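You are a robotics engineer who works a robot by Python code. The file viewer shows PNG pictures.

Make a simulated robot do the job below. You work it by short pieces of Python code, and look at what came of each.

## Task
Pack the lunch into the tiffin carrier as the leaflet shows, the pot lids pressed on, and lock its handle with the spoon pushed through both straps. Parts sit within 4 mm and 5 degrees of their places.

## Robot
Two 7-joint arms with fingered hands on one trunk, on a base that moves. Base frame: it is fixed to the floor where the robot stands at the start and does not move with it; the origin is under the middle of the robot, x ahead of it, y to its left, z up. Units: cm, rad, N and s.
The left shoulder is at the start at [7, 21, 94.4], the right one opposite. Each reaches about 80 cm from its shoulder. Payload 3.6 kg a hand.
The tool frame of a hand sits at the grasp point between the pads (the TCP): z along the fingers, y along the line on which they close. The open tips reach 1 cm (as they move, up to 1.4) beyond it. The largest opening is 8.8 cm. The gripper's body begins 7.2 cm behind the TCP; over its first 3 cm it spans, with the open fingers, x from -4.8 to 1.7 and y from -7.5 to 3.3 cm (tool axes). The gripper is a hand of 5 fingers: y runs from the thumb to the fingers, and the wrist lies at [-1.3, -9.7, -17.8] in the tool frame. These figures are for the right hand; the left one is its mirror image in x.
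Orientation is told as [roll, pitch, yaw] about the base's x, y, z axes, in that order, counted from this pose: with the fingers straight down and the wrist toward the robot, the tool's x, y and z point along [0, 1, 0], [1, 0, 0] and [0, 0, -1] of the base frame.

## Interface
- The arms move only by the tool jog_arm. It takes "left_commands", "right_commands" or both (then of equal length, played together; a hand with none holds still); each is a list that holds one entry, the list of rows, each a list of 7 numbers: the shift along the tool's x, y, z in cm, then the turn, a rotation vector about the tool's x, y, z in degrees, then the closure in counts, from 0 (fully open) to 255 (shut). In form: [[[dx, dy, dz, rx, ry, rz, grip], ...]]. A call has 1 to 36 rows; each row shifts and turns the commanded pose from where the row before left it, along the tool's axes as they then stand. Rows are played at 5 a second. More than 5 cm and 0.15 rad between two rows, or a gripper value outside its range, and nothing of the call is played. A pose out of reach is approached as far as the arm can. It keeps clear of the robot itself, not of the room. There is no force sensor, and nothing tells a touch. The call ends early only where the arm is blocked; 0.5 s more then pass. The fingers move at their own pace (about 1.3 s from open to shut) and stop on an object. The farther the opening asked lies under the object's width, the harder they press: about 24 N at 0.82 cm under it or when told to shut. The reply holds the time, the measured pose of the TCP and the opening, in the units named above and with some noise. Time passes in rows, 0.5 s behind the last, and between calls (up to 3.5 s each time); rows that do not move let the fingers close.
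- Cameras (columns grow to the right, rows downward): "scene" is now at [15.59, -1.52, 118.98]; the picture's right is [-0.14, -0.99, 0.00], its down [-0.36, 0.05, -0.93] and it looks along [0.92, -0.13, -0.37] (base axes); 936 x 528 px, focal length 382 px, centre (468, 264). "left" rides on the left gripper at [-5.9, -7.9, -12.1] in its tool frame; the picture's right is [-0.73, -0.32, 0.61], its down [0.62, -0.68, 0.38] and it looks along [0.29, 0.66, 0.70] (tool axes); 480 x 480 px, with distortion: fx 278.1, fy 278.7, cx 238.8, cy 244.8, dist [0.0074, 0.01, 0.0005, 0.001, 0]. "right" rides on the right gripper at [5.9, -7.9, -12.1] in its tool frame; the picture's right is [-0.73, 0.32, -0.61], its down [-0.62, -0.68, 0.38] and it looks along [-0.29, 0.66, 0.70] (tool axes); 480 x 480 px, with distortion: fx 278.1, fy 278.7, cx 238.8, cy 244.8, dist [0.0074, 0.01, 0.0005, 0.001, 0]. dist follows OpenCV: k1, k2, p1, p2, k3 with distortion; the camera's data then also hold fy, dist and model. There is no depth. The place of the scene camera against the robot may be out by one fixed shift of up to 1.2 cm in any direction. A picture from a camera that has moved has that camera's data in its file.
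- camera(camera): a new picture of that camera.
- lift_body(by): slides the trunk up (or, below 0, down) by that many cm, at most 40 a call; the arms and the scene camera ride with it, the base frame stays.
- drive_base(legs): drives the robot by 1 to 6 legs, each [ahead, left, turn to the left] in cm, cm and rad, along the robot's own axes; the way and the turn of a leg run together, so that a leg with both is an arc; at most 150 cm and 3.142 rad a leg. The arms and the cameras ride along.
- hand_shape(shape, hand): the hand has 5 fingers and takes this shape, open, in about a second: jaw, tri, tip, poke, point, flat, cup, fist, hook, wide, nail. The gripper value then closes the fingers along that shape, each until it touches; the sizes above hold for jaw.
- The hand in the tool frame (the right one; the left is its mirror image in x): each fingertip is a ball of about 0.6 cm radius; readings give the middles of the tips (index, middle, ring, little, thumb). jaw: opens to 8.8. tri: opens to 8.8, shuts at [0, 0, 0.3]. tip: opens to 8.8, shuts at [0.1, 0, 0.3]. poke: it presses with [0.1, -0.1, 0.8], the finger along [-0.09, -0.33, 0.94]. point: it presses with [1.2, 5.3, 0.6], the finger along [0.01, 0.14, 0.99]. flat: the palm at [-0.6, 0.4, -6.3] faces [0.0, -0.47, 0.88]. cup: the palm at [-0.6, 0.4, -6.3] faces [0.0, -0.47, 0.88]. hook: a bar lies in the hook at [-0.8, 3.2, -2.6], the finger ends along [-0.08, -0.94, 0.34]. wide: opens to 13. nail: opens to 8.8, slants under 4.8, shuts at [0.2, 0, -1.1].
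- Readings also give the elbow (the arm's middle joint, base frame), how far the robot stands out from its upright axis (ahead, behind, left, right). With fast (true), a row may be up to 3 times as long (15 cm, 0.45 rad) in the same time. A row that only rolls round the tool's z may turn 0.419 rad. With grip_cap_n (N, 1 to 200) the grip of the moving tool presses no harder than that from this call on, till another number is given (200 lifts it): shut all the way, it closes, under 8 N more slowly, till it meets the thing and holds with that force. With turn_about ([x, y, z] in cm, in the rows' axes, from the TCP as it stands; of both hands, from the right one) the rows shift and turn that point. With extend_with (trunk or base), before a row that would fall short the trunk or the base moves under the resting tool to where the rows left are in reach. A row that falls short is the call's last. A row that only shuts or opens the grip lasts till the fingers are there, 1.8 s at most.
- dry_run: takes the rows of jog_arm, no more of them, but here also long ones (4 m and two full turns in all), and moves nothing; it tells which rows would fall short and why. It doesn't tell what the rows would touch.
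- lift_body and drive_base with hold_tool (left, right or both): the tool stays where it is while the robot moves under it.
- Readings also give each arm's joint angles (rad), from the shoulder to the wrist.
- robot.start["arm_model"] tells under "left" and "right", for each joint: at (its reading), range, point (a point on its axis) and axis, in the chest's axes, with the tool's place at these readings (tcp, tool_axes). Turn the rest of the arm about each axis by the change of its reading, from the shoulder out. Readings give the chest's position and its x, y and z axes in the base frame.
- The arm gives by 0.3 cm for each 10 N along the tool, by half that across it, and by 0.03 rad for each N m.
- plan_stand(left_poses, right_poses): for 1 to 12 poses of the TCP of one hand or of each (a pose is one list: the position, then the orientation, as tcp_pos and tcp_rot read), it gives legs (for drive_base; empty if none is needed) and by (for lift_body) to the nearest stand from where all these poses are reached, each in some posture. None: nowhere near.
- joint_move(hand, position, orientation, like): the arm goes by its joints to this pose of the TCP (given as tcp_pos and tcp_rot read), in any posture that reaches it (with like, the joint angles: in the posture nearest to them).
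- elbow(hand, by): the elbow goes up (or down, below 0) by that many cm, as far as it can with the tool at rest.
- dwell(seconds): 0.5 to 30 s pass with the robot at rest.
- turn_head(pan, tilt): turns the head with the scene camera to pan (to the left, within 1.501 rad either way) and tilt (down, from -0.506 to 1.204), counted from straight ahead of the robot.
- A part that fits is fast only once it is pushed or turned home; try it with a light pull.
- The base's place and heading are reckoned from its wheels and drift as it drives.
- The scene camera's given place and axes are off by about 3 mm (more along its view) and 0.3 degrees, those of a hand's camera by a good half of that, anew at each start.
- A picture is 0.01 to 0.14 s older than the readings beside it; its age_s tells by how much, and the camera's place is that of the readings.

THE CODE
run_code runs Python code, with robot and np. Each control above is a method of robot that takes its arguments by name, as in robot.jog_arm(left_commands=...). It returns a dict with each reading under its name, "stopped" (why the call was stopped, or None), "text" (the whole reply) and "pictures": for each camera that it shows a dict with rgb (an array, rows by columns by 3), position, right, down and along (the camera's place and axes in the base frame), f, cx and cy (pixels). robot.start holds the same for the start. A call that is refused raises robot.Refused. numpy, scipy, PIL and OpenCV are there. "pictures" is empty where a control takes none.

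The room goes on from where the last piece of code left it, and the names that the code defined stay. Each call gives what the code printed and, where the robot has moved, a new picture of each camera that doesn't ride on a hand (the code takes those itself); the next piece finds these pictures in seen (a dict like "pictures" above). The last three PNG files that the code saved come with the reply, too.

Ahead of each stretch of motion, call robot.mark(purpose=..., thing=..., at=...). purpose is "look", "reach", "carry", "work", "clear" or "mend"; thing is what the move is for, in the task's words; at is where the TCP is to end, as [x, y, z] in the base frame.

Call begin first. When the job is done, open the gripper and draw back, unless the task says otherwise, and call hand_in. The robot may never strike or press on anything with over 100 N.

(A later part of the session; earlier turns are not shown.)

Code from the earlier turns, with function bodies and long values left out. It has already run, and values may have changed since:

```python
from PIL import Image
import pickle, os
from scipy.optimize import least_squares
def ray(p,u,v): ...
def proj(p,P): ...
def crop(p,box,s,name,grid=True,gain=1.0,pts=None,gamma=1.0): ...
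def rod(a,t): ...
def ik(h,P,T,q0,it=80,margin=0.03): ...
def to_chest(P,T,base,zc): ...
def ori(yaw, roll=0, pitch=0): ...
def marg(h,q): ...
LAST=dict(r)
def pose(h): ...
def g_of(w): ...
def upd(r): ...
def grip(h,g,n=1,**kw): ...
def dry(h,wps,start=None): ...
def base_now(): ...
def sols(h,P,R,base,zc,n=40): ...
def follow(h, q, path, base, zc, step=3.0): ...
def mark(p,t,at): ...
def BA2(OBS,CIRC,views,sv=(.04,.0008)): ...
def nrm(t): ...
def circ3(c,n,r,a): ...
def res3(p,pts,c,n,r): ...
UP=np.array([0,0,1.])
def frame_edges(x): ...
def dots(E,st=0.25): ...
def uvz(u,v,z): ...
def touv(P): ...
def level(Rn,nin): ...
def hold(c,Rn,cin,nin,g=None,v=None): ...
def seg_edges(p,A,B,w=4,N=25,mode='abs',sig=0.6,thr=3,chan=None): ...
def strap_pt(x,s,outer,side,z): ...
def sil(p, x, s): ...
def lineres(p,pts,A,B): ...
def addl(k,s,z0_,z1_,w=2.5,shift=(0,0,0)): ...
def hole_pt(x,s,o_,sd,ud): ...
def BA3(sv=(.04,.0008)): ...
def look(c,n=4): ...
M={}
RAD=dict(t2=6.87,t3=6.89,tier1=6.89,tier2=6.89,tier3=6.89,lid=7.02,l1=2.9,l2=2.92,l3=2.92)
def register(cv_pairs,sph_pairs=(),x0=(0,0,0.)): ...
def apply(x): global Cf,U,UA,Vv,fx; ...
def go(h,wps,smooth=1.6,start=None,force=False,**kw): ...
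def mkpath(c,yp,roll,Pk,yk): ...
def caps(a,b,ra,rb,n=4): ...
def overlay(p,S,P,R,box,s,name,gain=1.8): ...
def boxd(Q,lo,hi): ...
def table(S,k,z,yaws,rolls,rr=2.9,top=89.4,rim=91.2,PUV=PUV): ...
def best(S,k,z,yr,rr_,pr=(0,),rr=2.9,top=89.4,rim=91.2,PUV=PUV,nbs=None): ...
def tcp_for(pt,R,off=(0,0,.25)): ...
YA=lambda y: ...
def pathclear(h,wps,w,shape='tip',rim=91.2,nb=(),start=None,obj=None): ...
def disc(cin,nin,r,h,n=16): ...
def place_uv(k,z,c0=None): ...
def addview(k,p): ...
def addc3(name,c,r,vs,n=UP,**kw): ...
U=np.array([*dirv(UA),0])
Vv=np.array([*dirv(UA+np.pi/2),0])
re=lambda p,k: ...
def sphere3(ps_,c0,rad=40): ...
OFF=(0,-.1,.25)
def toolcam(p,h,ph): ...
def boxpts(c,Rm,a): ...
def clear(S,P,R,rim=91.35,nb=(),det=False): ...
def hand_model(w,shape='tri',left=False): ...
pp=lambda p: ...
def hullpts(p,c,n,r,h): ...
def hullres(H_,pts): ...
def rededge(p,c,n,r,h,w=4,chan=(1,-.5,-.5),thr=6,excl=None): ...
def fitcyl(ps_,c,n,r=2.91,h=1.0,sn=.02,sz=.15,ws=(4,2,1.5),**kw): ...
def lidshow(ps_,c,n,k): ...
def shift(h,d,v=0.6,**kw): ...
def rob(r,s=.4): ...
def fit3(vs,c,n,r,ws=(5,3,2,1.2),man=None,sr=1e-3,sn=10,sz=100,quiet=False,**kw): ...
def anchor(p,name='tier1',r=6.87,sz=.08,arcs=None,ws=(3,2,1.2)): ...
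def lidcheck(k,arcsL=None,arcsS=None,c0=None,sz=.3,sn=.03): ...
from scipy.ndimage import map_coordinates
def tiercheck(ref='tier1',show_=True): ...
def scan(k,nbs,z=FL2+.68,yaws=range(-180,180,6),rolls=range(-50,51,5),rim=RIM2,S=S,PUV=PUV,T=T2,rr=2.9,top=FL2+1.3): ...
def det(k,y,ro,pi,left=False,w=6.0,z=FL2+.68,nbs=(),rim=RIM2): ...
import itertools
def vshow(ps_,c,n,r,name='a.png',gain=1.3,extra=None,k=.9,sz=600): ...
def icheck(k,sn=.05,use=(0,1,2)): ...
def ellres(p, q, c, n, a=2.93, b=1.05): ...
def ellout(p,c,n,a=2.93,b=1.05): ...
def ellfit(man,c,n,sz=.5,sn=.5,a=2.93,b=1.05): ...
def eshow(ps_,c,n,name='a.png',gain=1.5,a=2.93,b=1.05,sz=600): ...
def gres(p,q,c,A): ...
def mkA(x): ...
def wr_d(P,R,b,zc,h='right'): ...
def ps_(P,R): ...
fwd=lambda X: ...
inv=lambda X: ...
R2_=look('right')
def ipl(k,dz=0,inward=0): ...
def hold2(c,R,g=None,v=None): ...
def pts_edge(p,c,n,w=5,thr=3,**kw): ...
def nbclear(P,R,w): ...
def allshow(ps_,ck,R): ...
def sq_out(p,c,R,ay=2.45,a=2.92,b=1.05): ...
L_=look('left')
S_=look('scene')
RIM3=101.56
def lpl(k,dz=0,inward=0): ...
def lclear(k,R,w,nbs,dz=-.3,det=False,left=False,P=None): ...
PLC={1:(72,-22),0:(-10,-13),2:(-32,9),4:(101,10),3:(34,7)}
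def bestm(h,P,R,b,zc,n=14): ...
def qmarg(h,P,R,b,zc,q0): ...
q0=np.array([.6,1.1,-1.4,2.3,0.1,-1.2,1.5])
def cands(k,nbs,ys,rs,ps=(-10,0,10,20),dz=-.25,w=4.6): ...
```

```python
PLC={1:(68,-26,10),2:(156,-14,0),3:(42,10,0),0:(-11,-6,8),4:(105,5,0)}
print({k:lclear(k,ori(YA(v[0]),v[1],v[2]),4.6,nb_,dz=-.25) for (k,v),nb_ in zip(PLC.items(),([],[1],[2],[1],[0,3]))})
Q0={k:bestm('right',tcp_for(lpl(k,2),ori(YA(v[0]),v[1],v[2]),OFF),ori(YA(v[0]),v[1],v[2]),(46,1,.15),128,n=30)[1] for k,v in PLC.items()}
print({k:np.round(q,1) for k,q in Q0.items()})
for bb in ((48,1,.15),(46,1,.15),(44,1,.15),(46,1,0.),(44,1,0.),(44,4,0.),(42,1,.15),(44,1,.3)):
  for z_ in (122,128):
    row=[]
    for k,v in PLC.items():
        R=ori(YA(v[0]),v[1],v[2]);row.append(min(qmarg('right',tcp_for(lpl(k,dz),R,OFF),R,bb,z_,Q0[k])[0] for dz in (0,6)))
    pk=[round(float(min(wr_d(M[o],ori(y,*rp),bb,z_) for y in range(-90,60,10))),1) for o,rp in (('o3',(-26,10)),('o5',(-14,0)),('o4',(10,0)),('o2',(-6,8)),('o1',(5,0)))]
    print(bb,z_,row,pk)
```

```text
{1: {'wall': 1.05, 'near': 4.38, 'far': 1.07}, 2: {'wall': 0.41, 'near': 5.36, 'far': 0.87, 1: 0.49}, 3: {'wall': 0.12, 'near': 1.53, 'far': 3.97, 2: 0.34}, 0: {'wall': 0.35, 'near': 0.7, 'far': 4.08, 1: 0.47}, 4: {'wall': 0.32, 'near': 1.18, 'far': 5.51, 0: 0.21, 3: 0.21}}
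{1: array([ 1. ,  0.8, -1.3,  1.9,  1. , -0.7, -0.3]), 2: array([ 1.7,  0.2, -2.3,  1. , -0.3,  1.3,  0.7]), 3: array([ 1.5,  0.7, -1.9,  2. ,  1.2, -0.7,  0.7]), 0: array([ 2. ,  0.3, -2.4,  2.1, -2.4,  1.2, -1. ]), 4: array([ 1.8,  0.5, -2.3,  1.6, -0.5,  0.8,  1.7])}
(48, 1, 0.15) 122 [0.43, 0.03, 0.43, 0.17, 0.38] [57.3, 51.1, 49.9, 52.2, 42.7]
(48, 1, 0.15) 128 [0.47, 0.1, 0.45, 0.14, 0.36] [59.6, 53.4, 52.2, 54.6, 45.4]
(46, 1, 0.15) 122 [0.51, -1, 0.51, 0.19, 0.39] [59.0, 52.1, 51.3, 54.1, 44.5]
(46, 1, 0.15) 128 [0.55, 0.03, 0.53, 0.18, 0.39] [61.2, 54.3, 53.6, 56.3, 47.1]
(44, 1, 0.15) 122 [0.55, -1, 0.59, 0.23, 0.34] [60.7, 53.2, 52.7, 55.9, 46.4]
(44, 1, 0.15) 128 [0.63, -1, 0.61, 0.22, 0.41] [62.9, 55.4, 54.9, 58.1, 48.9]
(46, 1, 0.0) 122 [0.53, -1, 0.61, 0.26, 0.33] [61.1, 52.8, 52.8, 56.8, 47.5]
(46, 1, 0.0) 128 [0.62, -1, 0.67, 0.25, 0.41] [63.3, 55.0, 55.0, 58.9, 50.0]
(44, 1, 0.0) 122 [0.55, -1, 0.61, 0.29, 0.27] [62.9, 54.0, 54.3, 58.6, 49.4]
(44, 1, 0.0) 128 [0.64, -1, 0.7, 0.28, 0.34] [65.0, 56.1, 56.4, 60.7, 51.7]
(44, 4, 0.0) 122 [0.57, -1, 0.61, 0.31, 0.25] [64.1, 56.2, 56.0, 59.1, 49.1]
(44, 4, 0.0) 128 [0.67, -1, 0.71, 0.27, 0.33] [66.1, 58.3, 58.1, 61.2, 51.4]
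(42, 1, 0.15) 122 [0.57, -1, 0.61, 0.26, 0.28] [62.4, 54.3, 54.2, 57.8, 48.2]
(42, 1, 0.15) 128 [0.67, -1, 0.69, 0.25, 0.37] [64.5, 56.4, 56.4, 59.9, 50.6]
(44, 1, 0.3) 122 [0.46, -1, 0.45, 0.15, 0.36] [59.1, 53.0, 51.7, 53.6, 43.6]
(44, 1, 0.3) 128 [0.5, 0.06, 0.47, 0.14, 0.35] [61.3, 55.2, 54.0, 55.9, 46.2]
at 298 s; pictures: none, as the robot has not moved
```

```python
from scipy.ndimage import gaussian_filter
def sedges(p,c,r,w,thr=8):
    X=ellout(p,c,UP,r,r);q=proj(p,X);nn=q-proj(p,c)[0];t=np.roll(q,-1,0)-np.roll(q,1,0);n2=np.c_[t[:,1],-t[:,0]];n2/=np.linalg.norm(n2,axis=1)[:,None];n2*=np.sign((n2*nn).sum(1))[:,None]
    a=p['rgb'].astype(float);g=gaussian_filter(a[...,0]-a[...,2],.6);rg=gaussian_filter(a[...,0]-a[...,1],.6);s=np.arange(-w-2,w+2.01,.1);out=[];hh,ww=g.shape
    for qi,ni in zip(q,n2):
        if not(4<qi[0]<ww-4 and 4<qi[1]<hh-4):continue
        xy=qi+s[:,None]*ni;v=map_coordinates(g,[xy[:,1],xy[:,0]],order=1,mode='nearest')
        sc_=np.where(v[40:]<.5*v[:-40],v[10:-30]-v[30:-10],0);i=np.argmax(sc_)
        if sc_[i]>thr:
            seg=v[i:i+41];j=np.argmax(seg<(seg[0]+seg[-1])/2);out.append(qi+s[i+j]*ni)
    return np.array(out).reshape(-1,2)
def sres(p,e,c,r):
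    o=p['position'];d=np.array([ray(p,u,v)[1] for u,v in e]);return np.linalg.norm(np.cross(c-o,d),axis=1)-r
def sfit(ps_,c,r=2.17,sz=.2,sr=1e-3,ws=(6,4,2.5,1.5),quiet=False):
    x0=np.r_[c,r];x=x0.copy()
    for w in ws:
        E=[(p,sedges(p,x[:3],x[3],w*(.5 if p['rgb'].shape[1]>900 else 1)+.3)) for p in ps_];E=[(p,e) for p,e in E if len(e)]
        Ds=[(p['position'],np.array([ray(p,u,v)[1] for u,v in e])) for p,e in E]
        def f(x):
            e_=np.concatenate([np.linalg.norm(np.cross(x[:3]-o,d),axis=1)-x[3] for o,d in Ds])/.05
            # edges inside the outline are mostly occlusions: weigh them down hard
            return np.concatenate([np.sign(e_)*np.sqrt(np.log1p(e_**2)),[(x[2]-x0[2])/sz,(x[3]-x0[3])/sr]])
        s=least_squares(f,x,x_scale=[1,1,min(sz,1),min(sr,1)]);x=s.x
    if not quiet:print('ball',x[:3],'r %.2f'%x[3],[len(e) for p,e in E],'med %.2f'%np.median(abs(s.fun)))
    return x[:3]
def bshow(ps_,cs,name='a.png',gain=1.4,r=2.17):
    cs=np.atleast_2d(cs);ims=[]
    for p in ps_:
        q=np.vstack([proj(p,ellout(p,c,UP,r,r)[::2]) for c in cs]);u0,v0=((q.max(0)+q.min(0))/2).astype(int);hw=int(max(np.ptp(q,axis=0))*(.9 if len(cs)==1 else .62))
        crop(p,(u0-hw,v0-hw,u0+hw,v0+hw),620/(2*hw)+1e-6,'t.png',gain=gain,pts=q);ims.append(np.array(Image.open('t.png'))[:620,:620])
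    os.remove('t.png');Image.fromarray(np.hstack(ims)).save(name)
for o in ('o1','o2','o3','o4'):
    try:M[o]=sfit([S_]+([L_] if o in('o1','o2') else []),M[o],sz=.01,sr=.1)
    except Exception as e:print(o,e)
sfit([R2_],M['o2'],sz=.01,sr=.1)
LO=np.array([0,-.05,0.])
def lt(c,R,g=None,v=None,cin_=None):return (np.array(c,float)-R@(LO if cin_ is None else cin_),R,g,v)
Rp=ori(YA(68),-26,10);b,zc=base_now();qR=np.array(LAST['right_joint angles'])
for yaw in (20,35,50):
    Rg=ori(yaw,-26,10)
    w=[lt(M['o3']+[0,0,5],Rg),lt(M['o3'],Rg),lt(M['o3']+[-1,1,5],Rg),lt((108,-25,95),ori(65,-26,10)),lt(lpl(1,6.5)-1.2*U-11*Vv,Rp),lt(lpl(1,6)-1.2*U,Rp),lt(lpl(1),Rp)]
    f=follow('right',qR,[pose('right')]+[x[:2] for x in w],b,zc);print(yaw,round(wr_d(w[1][0],Rg,b,zc),1),f[:2],np.round(f[2],2),dry('right',w).split('\n')[0][:140])
```

```text
ball [106.74 -12.09  87.52] r 2.25 [72] med 0.18
ball [117.97 -29.93  87.95] r 2.22 [58, 72] med 1.17
ball [118.24 -49.61  87.98] r 2.23 [72] med 0.18
ball [100.68 -56.73  87.68] r 2.21 [72] med 0.46
ball [118.11 -30.05  87.95] r 2.26 [72] med 0.11
20 53.1 (np.float64(1.42), np.float64(0.03)) [ 1.57  1.47 -1.91  2.47  0.59 -0.64  0.35] right hand would fall short: row 6, 7 (row 6: joint 4 at its end (1 is at the shoulder); short by 6.3 cm and 0.0 rad; another posture of the
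35 55.6 (np.float64(1.42), np.float64(0.03)) [ 1.33  1.47 -1.66  2.47  0.61 -0.66  0.32] right hand would fall short: row 6, 7 (row 6: joint 4 at its end (1 is at the shoulder); short by 6.3 cm and 0.0 rad; another posture of the
50 58.7 (np.float64(2.41), np.float64(0.03)) [ 1.47  1.47 -1.81  2.47  0.6  -0.65  0.33] right hand would fall short: row 6, 7 (row 6: joint 4 at its end (1 is at the shoulder); short by 6.3 cm and 0.0 rad; another posture of the
at 298 s; pictures: scene
```

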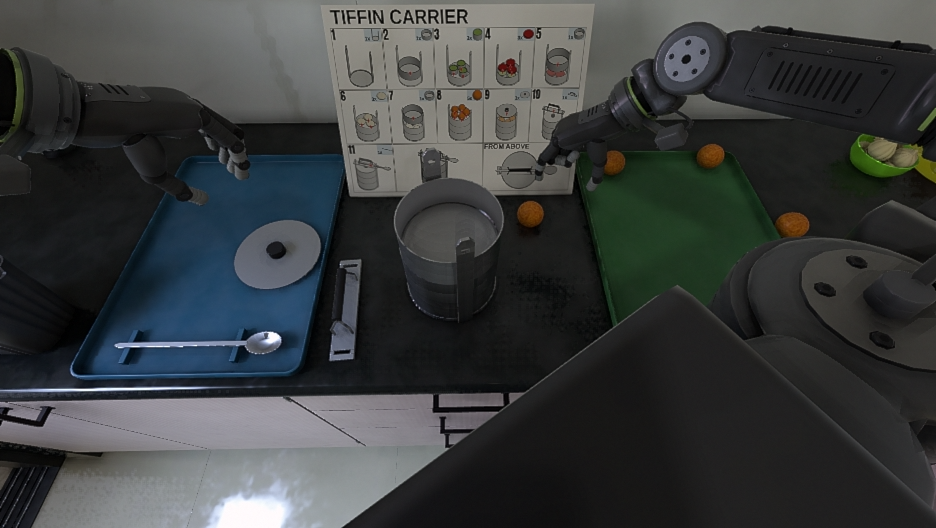

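```python
RL_=2.2
print('L1 nb2',cands(1,[2],range(48,73,4),range(-30,-8,3))[:8])
print('L2 none',cands(2,[],range(124,165,8),range(-20,1,4))[:6])
Rp=ori(YA(140),-14,0)
for yaw in (20,35):
    Rg=ori(yaw,-14,0)
    w=[lt(M['o3']+[0,0,5],Rg),lt(M['o3'],Rg),lt(M['o3']+[-1,1,5],Rg),lt((106,-28,95),ori(85,-14,0)),lt(uvz(0,-13,105),ori(135,-14)),lt(uvz(.5,-2,104.8),Rp),lt(lpl(2,5.5,.8),Rp),lt(lpl(2),Rp)]
    f=follow('right',qR,[pose('right')]+[x[:2] for x in w],b,zc);print(yaw,round(wr_d(w[1][0],Rg,b,zc),1),f[:2],np.round(f[2],2),dry('right',w).split('\n')[0][:140])
for z_ in (122,126,130):
    print(z_,[bestm('right',*lt(lpl(2,dz),Rp)[:2],b,z_)[0] for dz in (0,6)])
```

```text
L1 nb2 [(0.78, 56, -12, 20), (0.75, 52, -15, 20), (0.72, 52, -12, 20), (0.69, 52, -9, 20), (0.69, 52, -18, 20), (0.67, 56, -9, 20), (0.66, 56, -15, 20), (0.66, 48, -21, 20)]
L2 none [(0.99, 148, -20, 0), (0.98, 140, -20, 0), (0.86, 148, -16, 0), (0.84, 132, -20, 10), (0.82, 156, -20, -10), (0.75, 140, -16, 0)]
20 55.8 (np.float64(0.02), np.float64(0.1)) [ 1.5   1.09 -1.65  1.93  2.12 -1.12 -1.57] every row is in reach
35 57.8 (np.float64(0.75), np.float64(0.03)) [ 1.59  1.08 -1.76  1.93  2.16 -1.08 -1.6 ] right hand would fall short: row 3 (row 3: joint 5 at its end (1 is at the shoulder); short by 4.3 cm and 0.0 rad; another posture of the ar
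122 [0.38, 0.33]
126 [0.47, 0.29]
130 [0.3, 0.44]
at 298 s; pictures: scene
```

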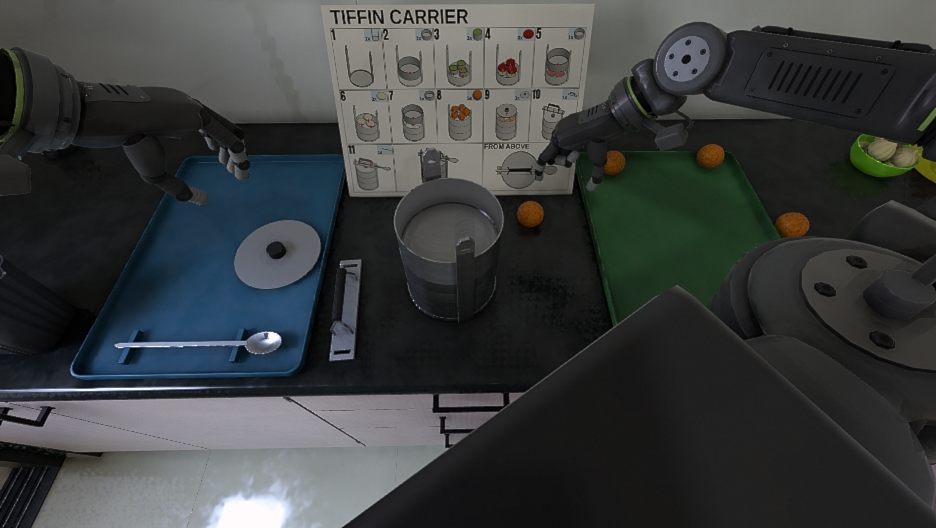

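```python
Rg=ori(15,-16,0);Rp=ori(YA(141),-16,0)
mark('reach','first laddu',M['o3'])
go('right',[lt(M['o3']+[-4,8,9],ori(25,-12),g_of(6.),4.5),lt(M['o3']+[0,0,5],Rg,None,3)])
R_=look('right');S_=look('scene')
c=sfit([R_],M['o3'],r=2.24,sz=.02);c_=sfit([R_,S_],M['o3'],r=2.24,sz=.3,sr=.1)
bshow((R_,S_),c,r=2.24)
```

```text
rows 12 err [ 0.01 -0.23 -0.02] [-0.01  0.03  0.15]
right t 301.3 P [118.3  -49.82  92.96] rpy [-16.     0.03  15.15] w 6.01 q [1.316, 1.73, -1.824, 1.133, 1.929, -0.44, -0.569] stop None
ball [118.38 -49.72  88.  ] r 2.24 [72] med 0.25
ball [118.53 -49.83  87.75] r 2.28 [72, 72] med 0.26
at 301 s; pictures: scene, a.png
```

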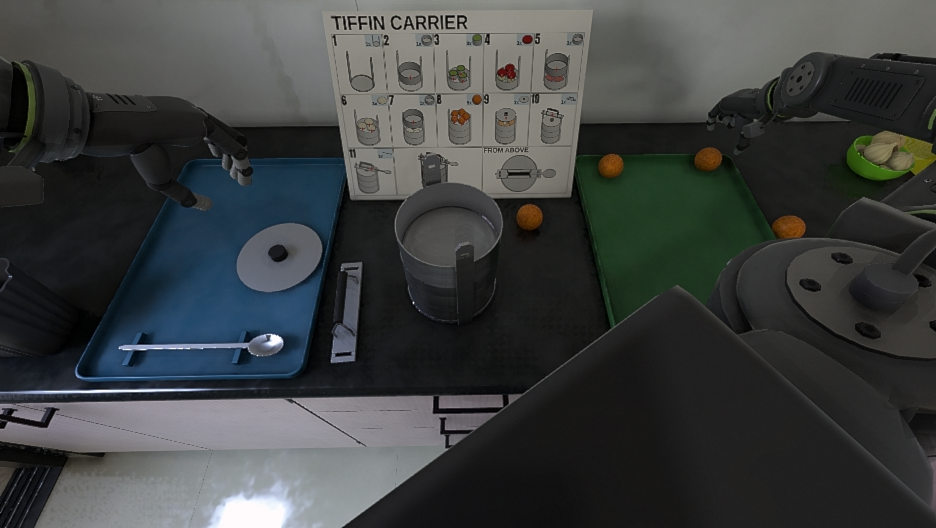

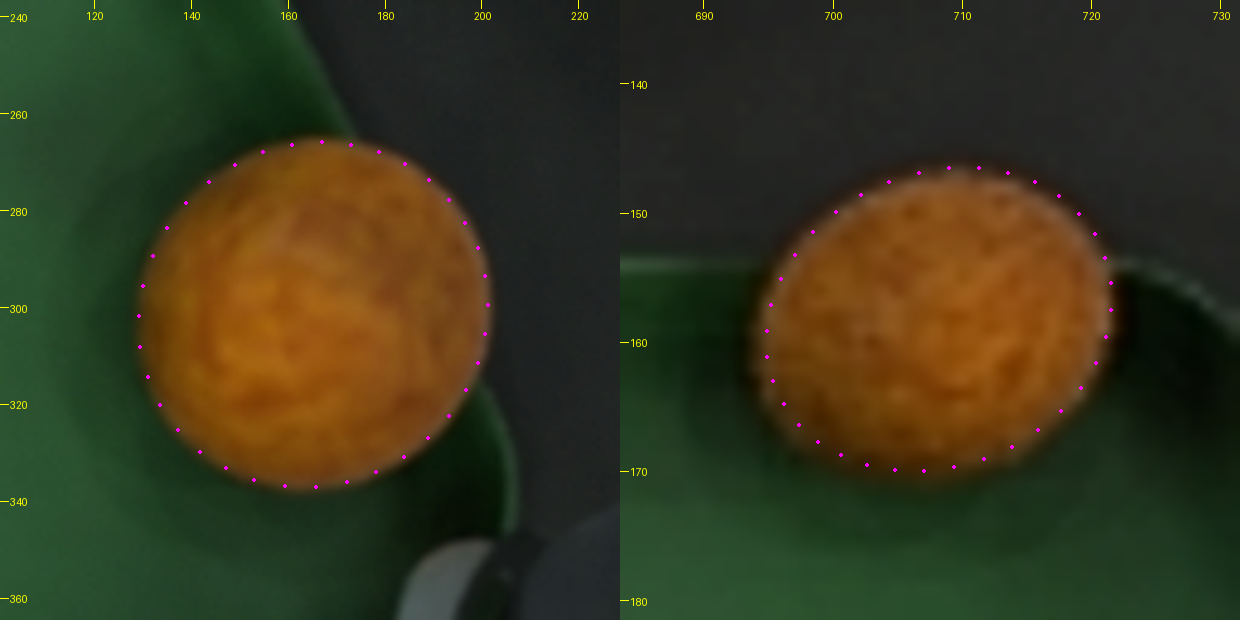

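```python
M['o3']=np.array([118.42,-49.75,87.95]);RL_=2.22
def lgrab(name,Rg,c,cap=5,w=5.5):
    go('right',[lt(c+[0,0,1.5],Rg,g_of(w),1.8),lt(c+[0,0,.03],Rg,None,.8)])
    R_=look('right');P,R=pose('right');c1=sfit([R_],c,r=2.26,sz=.02);e=R.T@(c1-P);print('in hand',e)
    if abs(e[0])>.25 or abs(e[2])>.35:
        d=R@np.array([e[0],0,e[2]]);print('correct',d);go('right',[(P+d,R,None,.6)],start=(P,R),smooth=1.)
    grip('right',255,grip_cap_n=cap)
    R0=look('right');P,R=pose('right');c2=sfit([R0],c1,r=2.26,sz=.02);print('in hand',R.T@(c2-P));bshow((R_,R0),c2,r=2.26)
    return R.T@(c2-P)
cin=lgrab('o3',Rg,M['o3'])
```

```text
rows 6 err [ 0.    0.38 -0.08] [ 0.03  0.08 -0.23]
right t 302.9 P [118.47 -49.36  87.9 ] rpy [-15.95   0.07  14.77] w 5.49 q [1.29, 1.62, -2.009, 1.033, 2.255, -0.293, -0.771] stop None
ball [118.33 -49.58  87.94] r 2.26 [47] med 0.26
in hand [-0.17 -0.19  0.01]
w 3.95 [[-0.04, 2.53, 0.22], [-0.78, -0.32, -4.46], [-2.05, -0.65, -5.05], [-3.11, -0.52, -5.63], [-0.03, -2.74, 0.22]] None
ball [118.34 -49.62  87.93] r 2.26 [41] med 0.20
in hand [-0.2  -0.18  0.03]
at 304 s; pictures: scene, a.png
```

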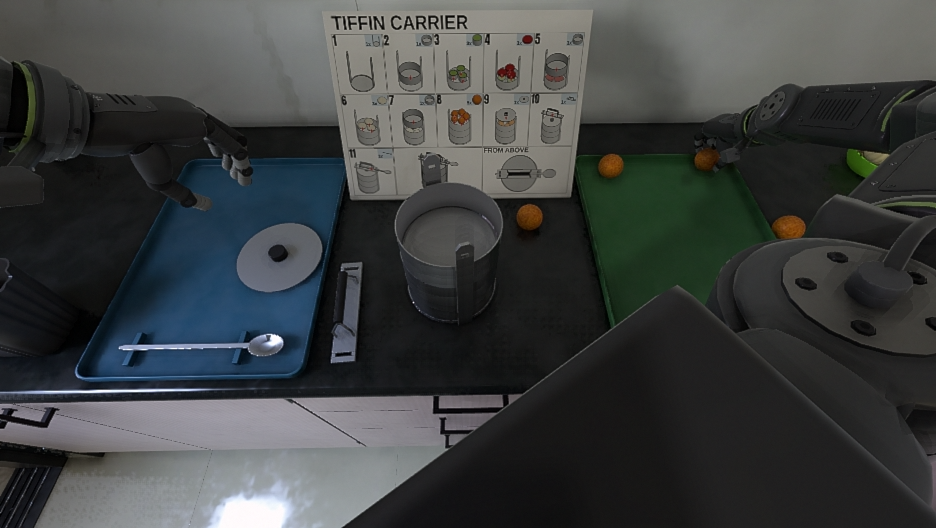

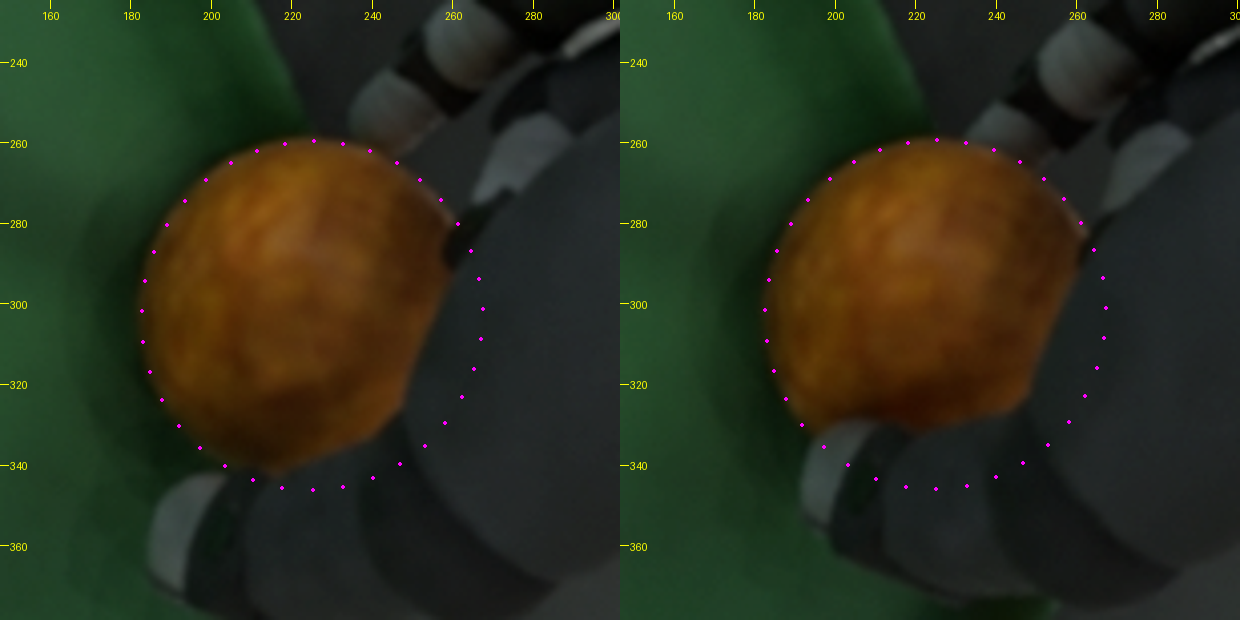

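```python
P,R=pose('right')
def ball_obj(cin):return np.array([[*cin,2.25]])
w=[(P+[-.5,.5,3],R,None,1.5),lt((108,-30,94),ori(80,-16,0),None,4,cin),lt(uvz(0,-12.5,105.2),ori(140,-16),None,4,cin)]
tail=[lt(uvz(.5,-2,104.9),Rp,None,3,cin),lt(lpl(2,5.5,.9),Rp,None,2.2,cin),lt(lpl(2,1.2,.15),Rp,None,1.5,cin)]
pathclear('right',w+tail,4.0,'tip',RIM3,obj=ball_obj(cin))
mark('carry','first laddu',tail[-1][0])
go('right',w)
R_=look('right');P,R=pose('right');c=sfit([R_],P+R@cin,r=2.26,sz=.2);print(R.T@(c-P));bshow((R_,),c,r=2.26)
```

```text
clear [37.8 37.5 37.  36.  35.1 34.3 33.7 31.9 29.3 26.8 24.3 21.6 18.8 16.1 13.5 11.1  8.9  6.6  4.7  3.   1.4  1.6  3.1  3.6  2.7  1.5  0.8  0.6  0.5] {'wall': (0.51, [-0.2, -0.2, 0.0]), 'near': (5.02, [0.9, 2.3, -6.0]), 'far': (2.31, [0.0, -3.1, -1.5])}
rows 20 err [-0.15 -0.23  0.12] [ 0.06 -0.13  0.01]
right t 309.1 P [ 98.06 -10.08 105.3 ] rpy [-16.13   0.07 140.01] w 3.95 q [1.632, 1.665, -1.606, 2.094, 2.224, -1.319, -1.667] stop None
ball [ 98.32 -10.03 105.22] r 2.26 [41] med 0.11
[-0.17 -0.17  0.14]
at 309 s; pictures: scene, a.png
```

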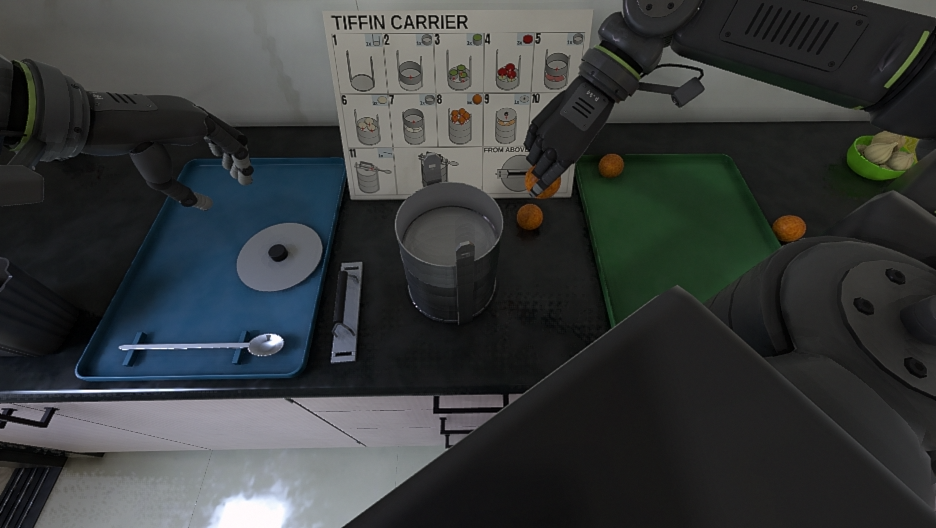

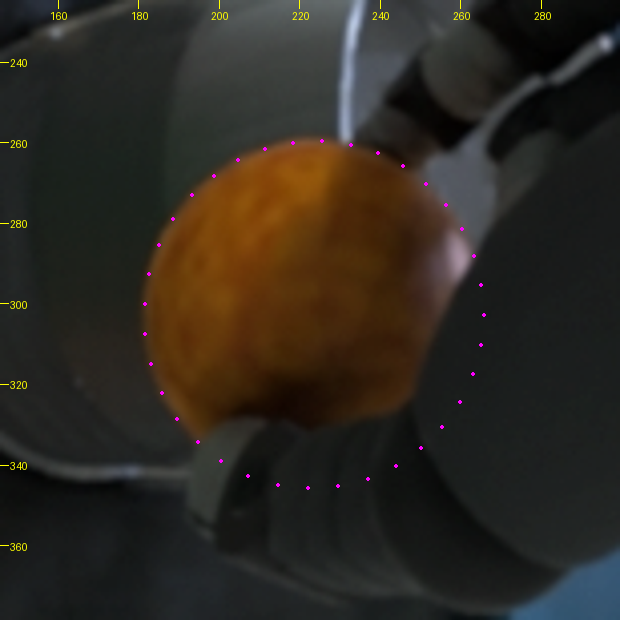

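```python
cin=R.T@(c-P)
tail=[lt(uvz(.5,-2,104.9),Rp,None,3,cin),lt(lpl(2,5.5,.9),Rp,None,2.2,cin),lt(lpl(2,1.2,.15),Rp,None,1.5,cin)]
go('right',tail)
LAD={}
def lcheck(k,c0=None):
    P,R=pose('right');raw=[look(x) for x in ('left','scene','right')];A=[anchor(p,'tier3') for p in raw];ck=P+R@cin if c0 is None else c0
    print('\nkin',touv(ck)-touv(lpl(k)))
    c=sfit(A,ck,r=2.25,sz=.2,ws=(4,2.5,1.5));print('seen',touv(c)-touv(lpl(k)))
    bshow(A,[c]+[LAD[j] for j in LAD if j!=k],r=2.25);return c,A,P,R
c,V,P,R=lcheck(2)
```

```text
rows 11 err [-0.09 -0.15  0.04] [0.09 0.33 0.08]
right t 312.5 P [ 96.72   5.77 100.24] rpy [-15.94  -0.33 154.07] w 3.94 q [1.501, 1.127, -1.658, 1.969, 2.124, -1.096, -1.614] stop None
anchor [-0.02  0.02 -0.08] anchor [ 0.06  0.02 -0.02] anchor [ 0.01  0.07 -0.07] 
kin [-0.21 -0.25  1.24]
ball [ 96.97   6.07 100.05] r 2.25 [15, 32, 30] med 0.66
seen [-0.17 -0.07  1.14]
at 312 s; pictures: scene, a.png
```

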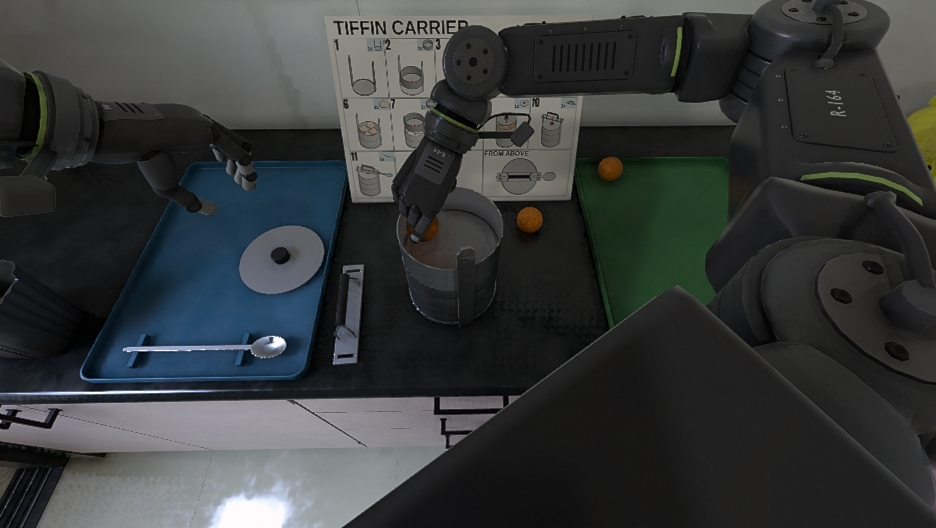

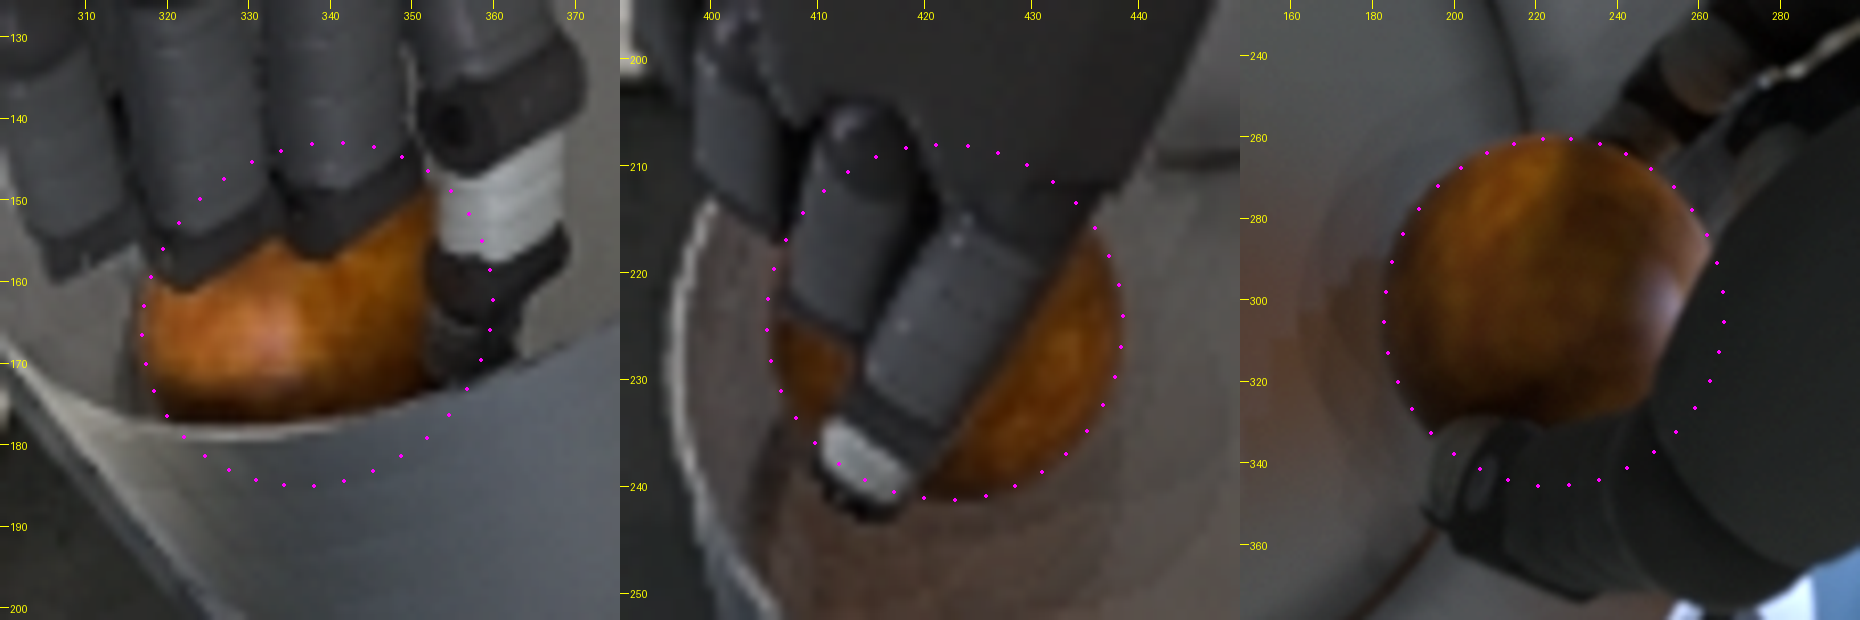

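```python
RL_=2.15
def lset(k,c,P,R,name,w=4.9):
    d=lpl(k)-c-[0,0,.03]
    mark('carry',name,P+d)
    go('right',[(P+d*[1,1,.55],R,None,.7),(P+d,R,None,.45)],start=(P,R),smooth=1.2)
    mark('clear',name,P+d+[0,0,6])
    grip('right',g_of(w))
    c,V,P,R=lcheck(k,lpl(k));LAD[k]=c;return P,R
P,R=lset(2,c,P,R,'first laddu')
```

```text
rows 4 err [-0.06  0.16  0.05] [ 0.07 -0.04  0.14]
right t 313.5 P [96.81  6.04 99.05] rpy [-16.01  -0.33 154.21] w 3.94 q [1.473, 1.117, -1.663, 1.955, 2.11, -1.077, -1.632] stop None
w 4.82 [[0.06, 3.03, 0.26], [-0.67, -0.32, -4.01], [-2.13, -0.56, -4.74], [-2.95, -0.67, -5.17], [-0.02, -3.15, 0.23]] None
anchor [-0.01 -0.01 -0.08] anchor [ 0.07  0.02 -0.02] anchor [ 0.02  0.02 -0.06] 
kin [0. 0. 0.]
ball [97.09  6.21 98.88] r 2.25 [5, 19, 24] med 0.68
seen [-0.02  0.04  0.04]
at 315 s; pictures: scene, a.png
```

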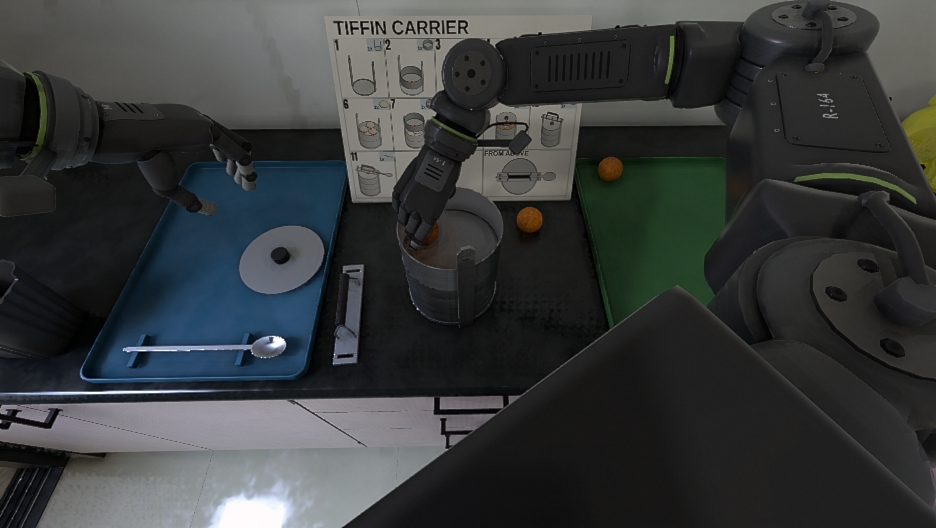

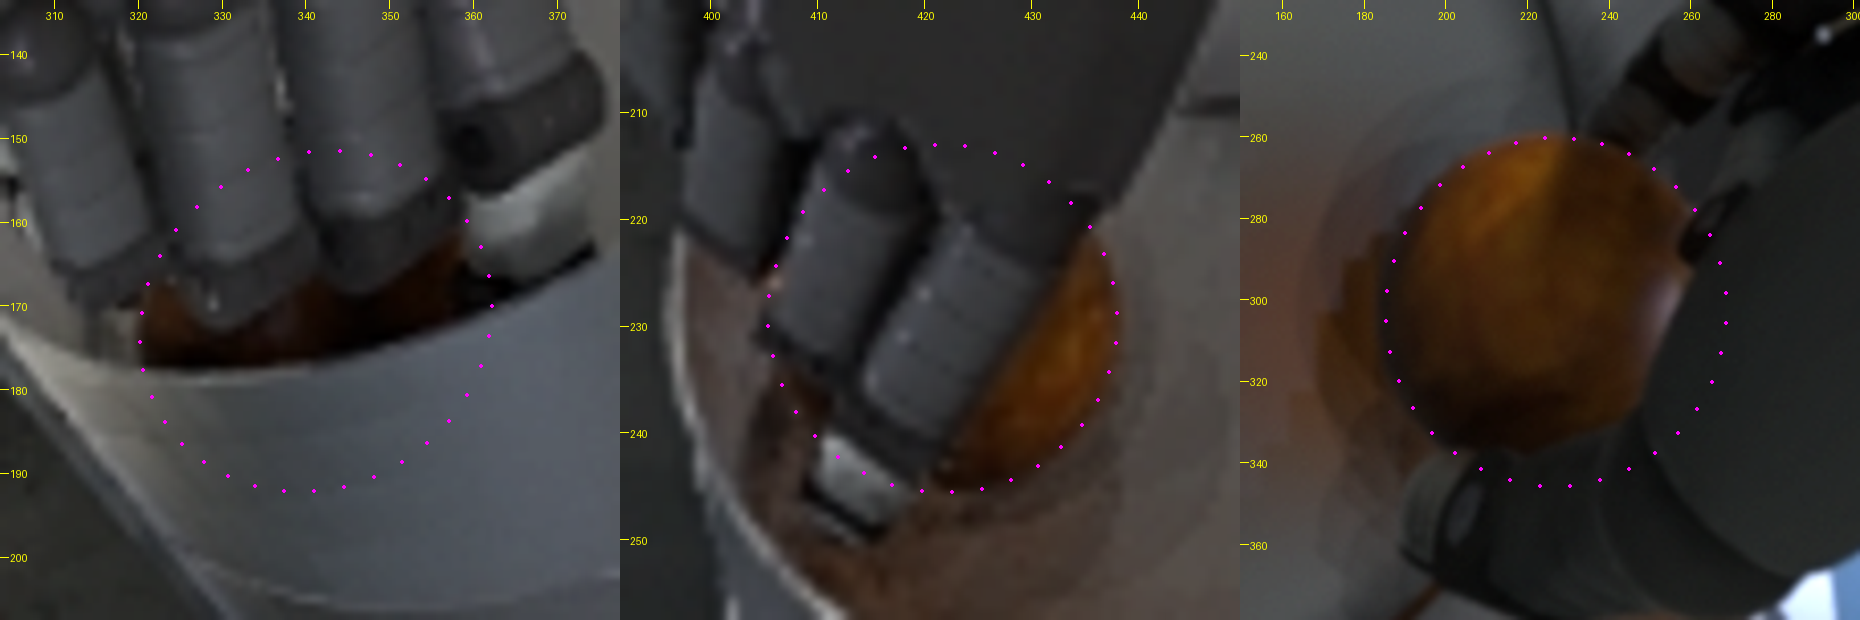

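```python
ex=[(P+[0,0,3.5],R,None,1.5),(P+[0,0,5.6]-.6*U-.8*Vv,R,None,2.2),(uvz(.5,-3,105),R,None,3),(uvz(1,-13,105),ori(138,-12),None,4),(np.array([110,-28,100.]),ori(50,4),g_of(6.),4.5)]
pathclear('right',ex,4.9,'tip',RIM3)
mark('reach','second laddu',ex[-1][0])
go('right',ex)
raw=[look(x) for x in ('left','scene')];A=[anchor(p,'tier3') for p in raw];c=sfit(A,LAD[2],r=2.25,sz=.02);print(touv(c)-touv(lpl(2)));LAD[2]=c
bshow(A,c,r=2.25)
B0_=np.array(LAST['robot x, y, heading']);B1_=np.array([46,1.3,.15]);dth=B1_[2]-B0_[2]
d=rod([0,0,1],-B0_[2]-dth/2)@np.array([*(B1_-B0_)[:2],0]);leg=[float(d[0]),float(d[1]),float(dth)];print(leg)
Rz=rod([0,0,1],dth);mark('reach','second laddu',Rz@(pose('right')[0]-[*B0_[:2],0])+[*B1_[:2],0])
upd(robot.drive_base(legs=[leg],hold_tool='left'));print(LAST['stopped'],LAST['robot x, y, heading'],LAST['chest position'],pose('right')[0],pose('left')[0])
S_=look('scene');L_=look('left');RAD['tier3']=6.87
```

```text
clear [ 1.1  1.1  1.3  2.4  3.2  2.6  3.1  2.8  4.4  5.7  7.   8.6 10.3 11.9 13.6 15.4 17.4 19.4 21.5 23.4 24.2] {'wall': (1.11, [0.1, 3.1, 0.3]), 'near': (5.05, [0.9, 2.3, -6.0]), 'far': (1.91, [-1.9, -5.7, -9.2])}
rows 21 err [ 0.2  -0.04  0.29] [ 0.14 -0.19 -0.05]
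right t 319.9 P [110.2  -28.04 100.29] rpy [ 3.94 -0.23 49.95] w 5.88 q [1.361, 1.88, -1.573, 1.703, 2.091, -0.867, -0.735] stop None
anchor [-0.02  0.02 -0.1 ] anchor [ 0.07  0.02 -0.06] ball [97.12  6.26 98.83] r 2.25 [41, 66] med 0.76
[ 0.03  0.08 -0.01]
[-5.421369826879101, 2.6189977472699044, -0.367]
None [45.75, 1.03, 0.155] [46.07, 1.14, 122.34] [ 90.32 -46.07 100.18] [ 92.96  25.12 111.76]
at 324 s; pictures: scene, a.png
```

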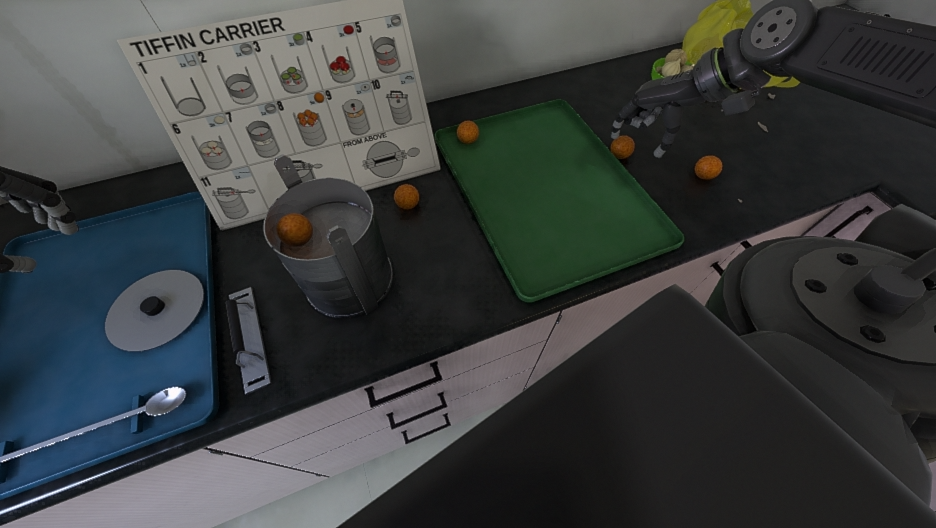

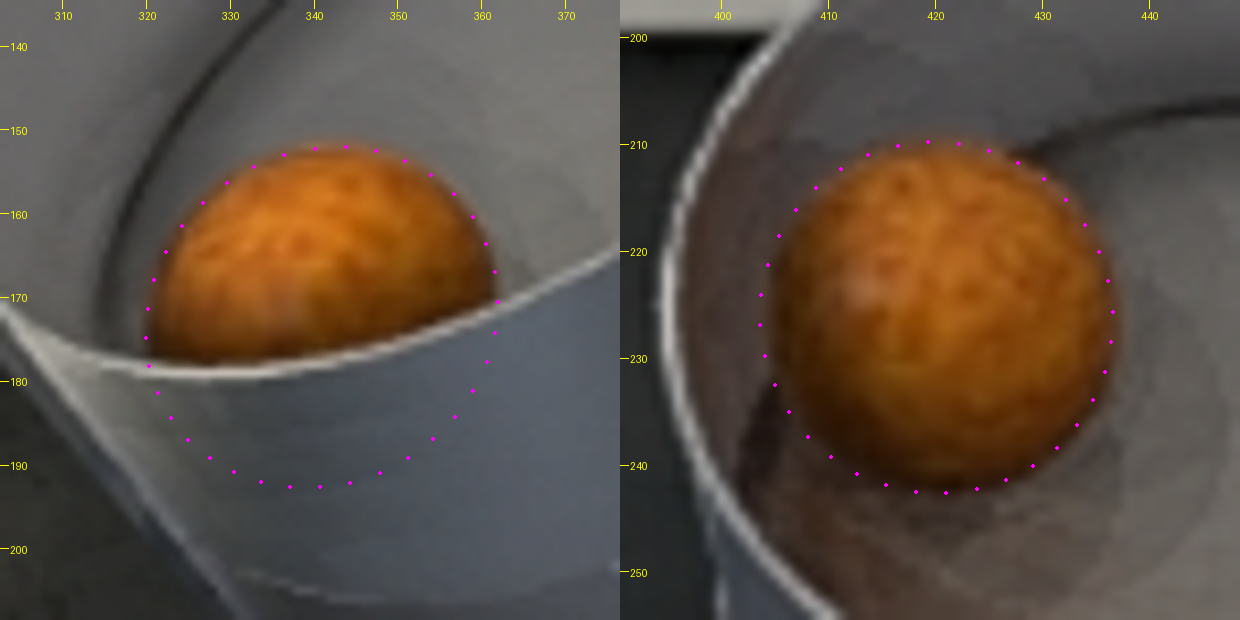

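```python
LADuv={k:touv(v) for k,v in LAD.items()}
x=register([(S_,'tier3'),(L_,'tier3'),(S_,'lid'),(L_,'lid')],[(S_,'o1'),(S_,'o2')]);apply(x)
LAD={k:uvz(*v) for k,v in LADuv.items()}
M['o4'][2]=M['o5'][2]=87.53
for o in ('o1','o2','o4','o5'):M[o]=sfit([S_],M[o],r=2.25,sz=.01)
RL_=2.2;print('L3 nb2',cands(3,[2],range(33,54,3),range(0,19,3),(0,10))[:5]);RL_=2.15
b,zc=base_now();qR=np.array(LAST['right_joint angles'])
Rp=ori(YA(39),11,0)
for yaw in (-30,-10,10):
    Rg=ori(yaw,11,0)
    w=[lt(M['o4']+[0,0,5],Rg),lt(M['o4'],Rg),lt(M['o4']+[0,1,5],Rg),lt((98,-28,94),ori(35,11,0)),lt(uvz(-1,-12.5,105.2),Rp),lt(uvz(-1,0,105),Rp),lt(lpl(3,5.5,.8),Rp),lt(lpl(3),Rp)]
    f=follow('right',qR,[pose('right')]+[x[:2] for x in w],b,zc);print(yaw,round(wr_d(w[1][0],Rg,b,zc),1),f[:2],np.round(f[2],2),dry('right',w).split('\n')[0][:140])
```

```text
shift [-0.06  0.03] turn 0.1303811306236741 [('tier3', 0.37), ('tier3', 0.27), ('lid', 0.2), ('lid', 0.1)] [('o1', array([-0.2,  0. ])), ('o2', array([-0.3,  0.1]))]
ball [106.68 -12.06  87.52] r 2.25 [72] med 0.21
ball [117.89 -29.9   87.94] r 2.25 [72] med 0.55
ball [100.71 -56.81  87.53] r 2.25 [72] med 0.23
ball [ 88.73 -68.46  87.53] r 2.25 [72] med 0.21
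L3 nb2 [(0.71, 45, 12, 10), (0.67, 45, 15, 10), (0.67, 42, 12, 10), (0.64, 42, 15, 10), (0.6, 45, 9, 10)]
-30 53.6 (np.float64(0.02), np.float64(0.44)) [ 1.39  0.76 -1.56  2.01  1.2  -0.88  0.64] every row is in reach
-10 56.4 (np.float64(0.02), np.float64(0.34)) [ 1.45  0.75 -1.64  2.01  1.21 -0.83  0.67] every row is in reach
10 59.9 (np.float64(0.02), np.float64(0.11)) [ 1.43  0.76 -1.61  2.01  1.21 -0.85  0.66] every row is in reach
at 324 s; pictures: scene
```

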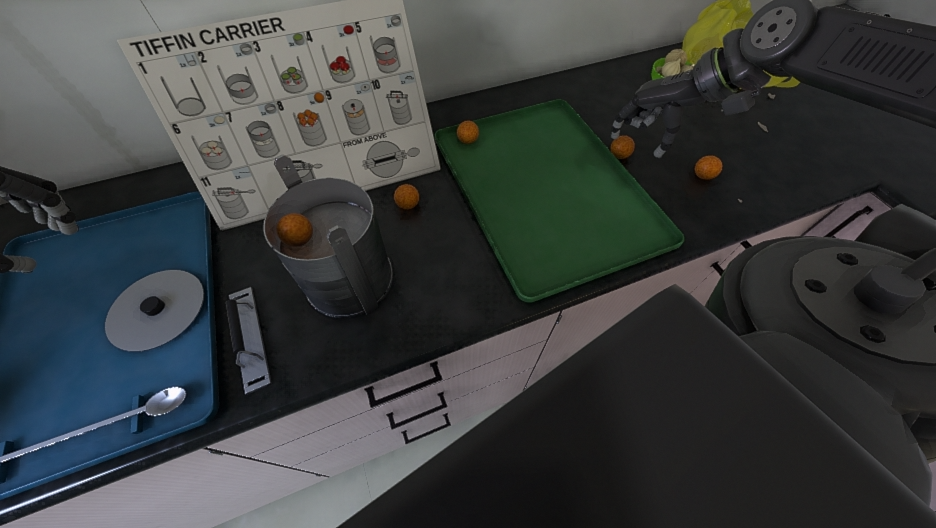

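```python
Rg=ori(-3,12,10);Rp=ori(YA(44),12,10)
def lreach(name,o,Rg,via=(),w=6.):
    mark('reach',name,M[o])
    go('right',list(via)+[lt(M[o]+[0,0,5],Rg,g_of(w),3)])
    R_=look('right');c=sfit([R_],M[o],r=2.27,sz=.02);print(c-M[o]);assert np.linalg.norm(c-M[o])<.8;M[o]=c;return c
c=lreach('second laddu','o4',Rg)
cin=lgrab('o4',Rg,c)
```

```text
rows 8 err [ 0.06 -0.29 -0.04] [-0.05  0.01 -0.08]
right t 326.3 P [100.81 -57.1   92.5 ] rpy [12.12 -9.77 -5.17] w 5.88 q [1.307, 1.524, -1.859, 1.047, 2.761, -0.496, -0.927] stop None
ball [100.68 -57.17  87.52] r 2.27 [55] med 0.13
[-0.03 -0.36 -0.01]
rows 6 err [-0.13  0.03 -0.05] [-0.02  0.07 -0.19]
right t 328.1 P [100.6  -57.14  87.51] rpy [12.15 -9.71 -5.28] w 5.54 q [0.679, 1.421, -1.283, 0.922, 2.885, -0.497, -1.093] stop None
ball [100.67 -57.13  87.51] r 2.26 [56] med 0.23
in hand [0.02 0.06 0.02]
w 3.94 [[-0.06, 2.47, 0.28], [-0.61, -0.2, -4.59], [-1.97, -0.63, -5.21], [-2.98, -0.68, -5.64], [-0.01, -2.65, 0.19]] None
ball [100.44 -57.15  87.5 ] r 2.26 [43] med 0.20
in hand [-0.04 -0.16 -0.04]
at 330 s; pictures: scene, a.png
```

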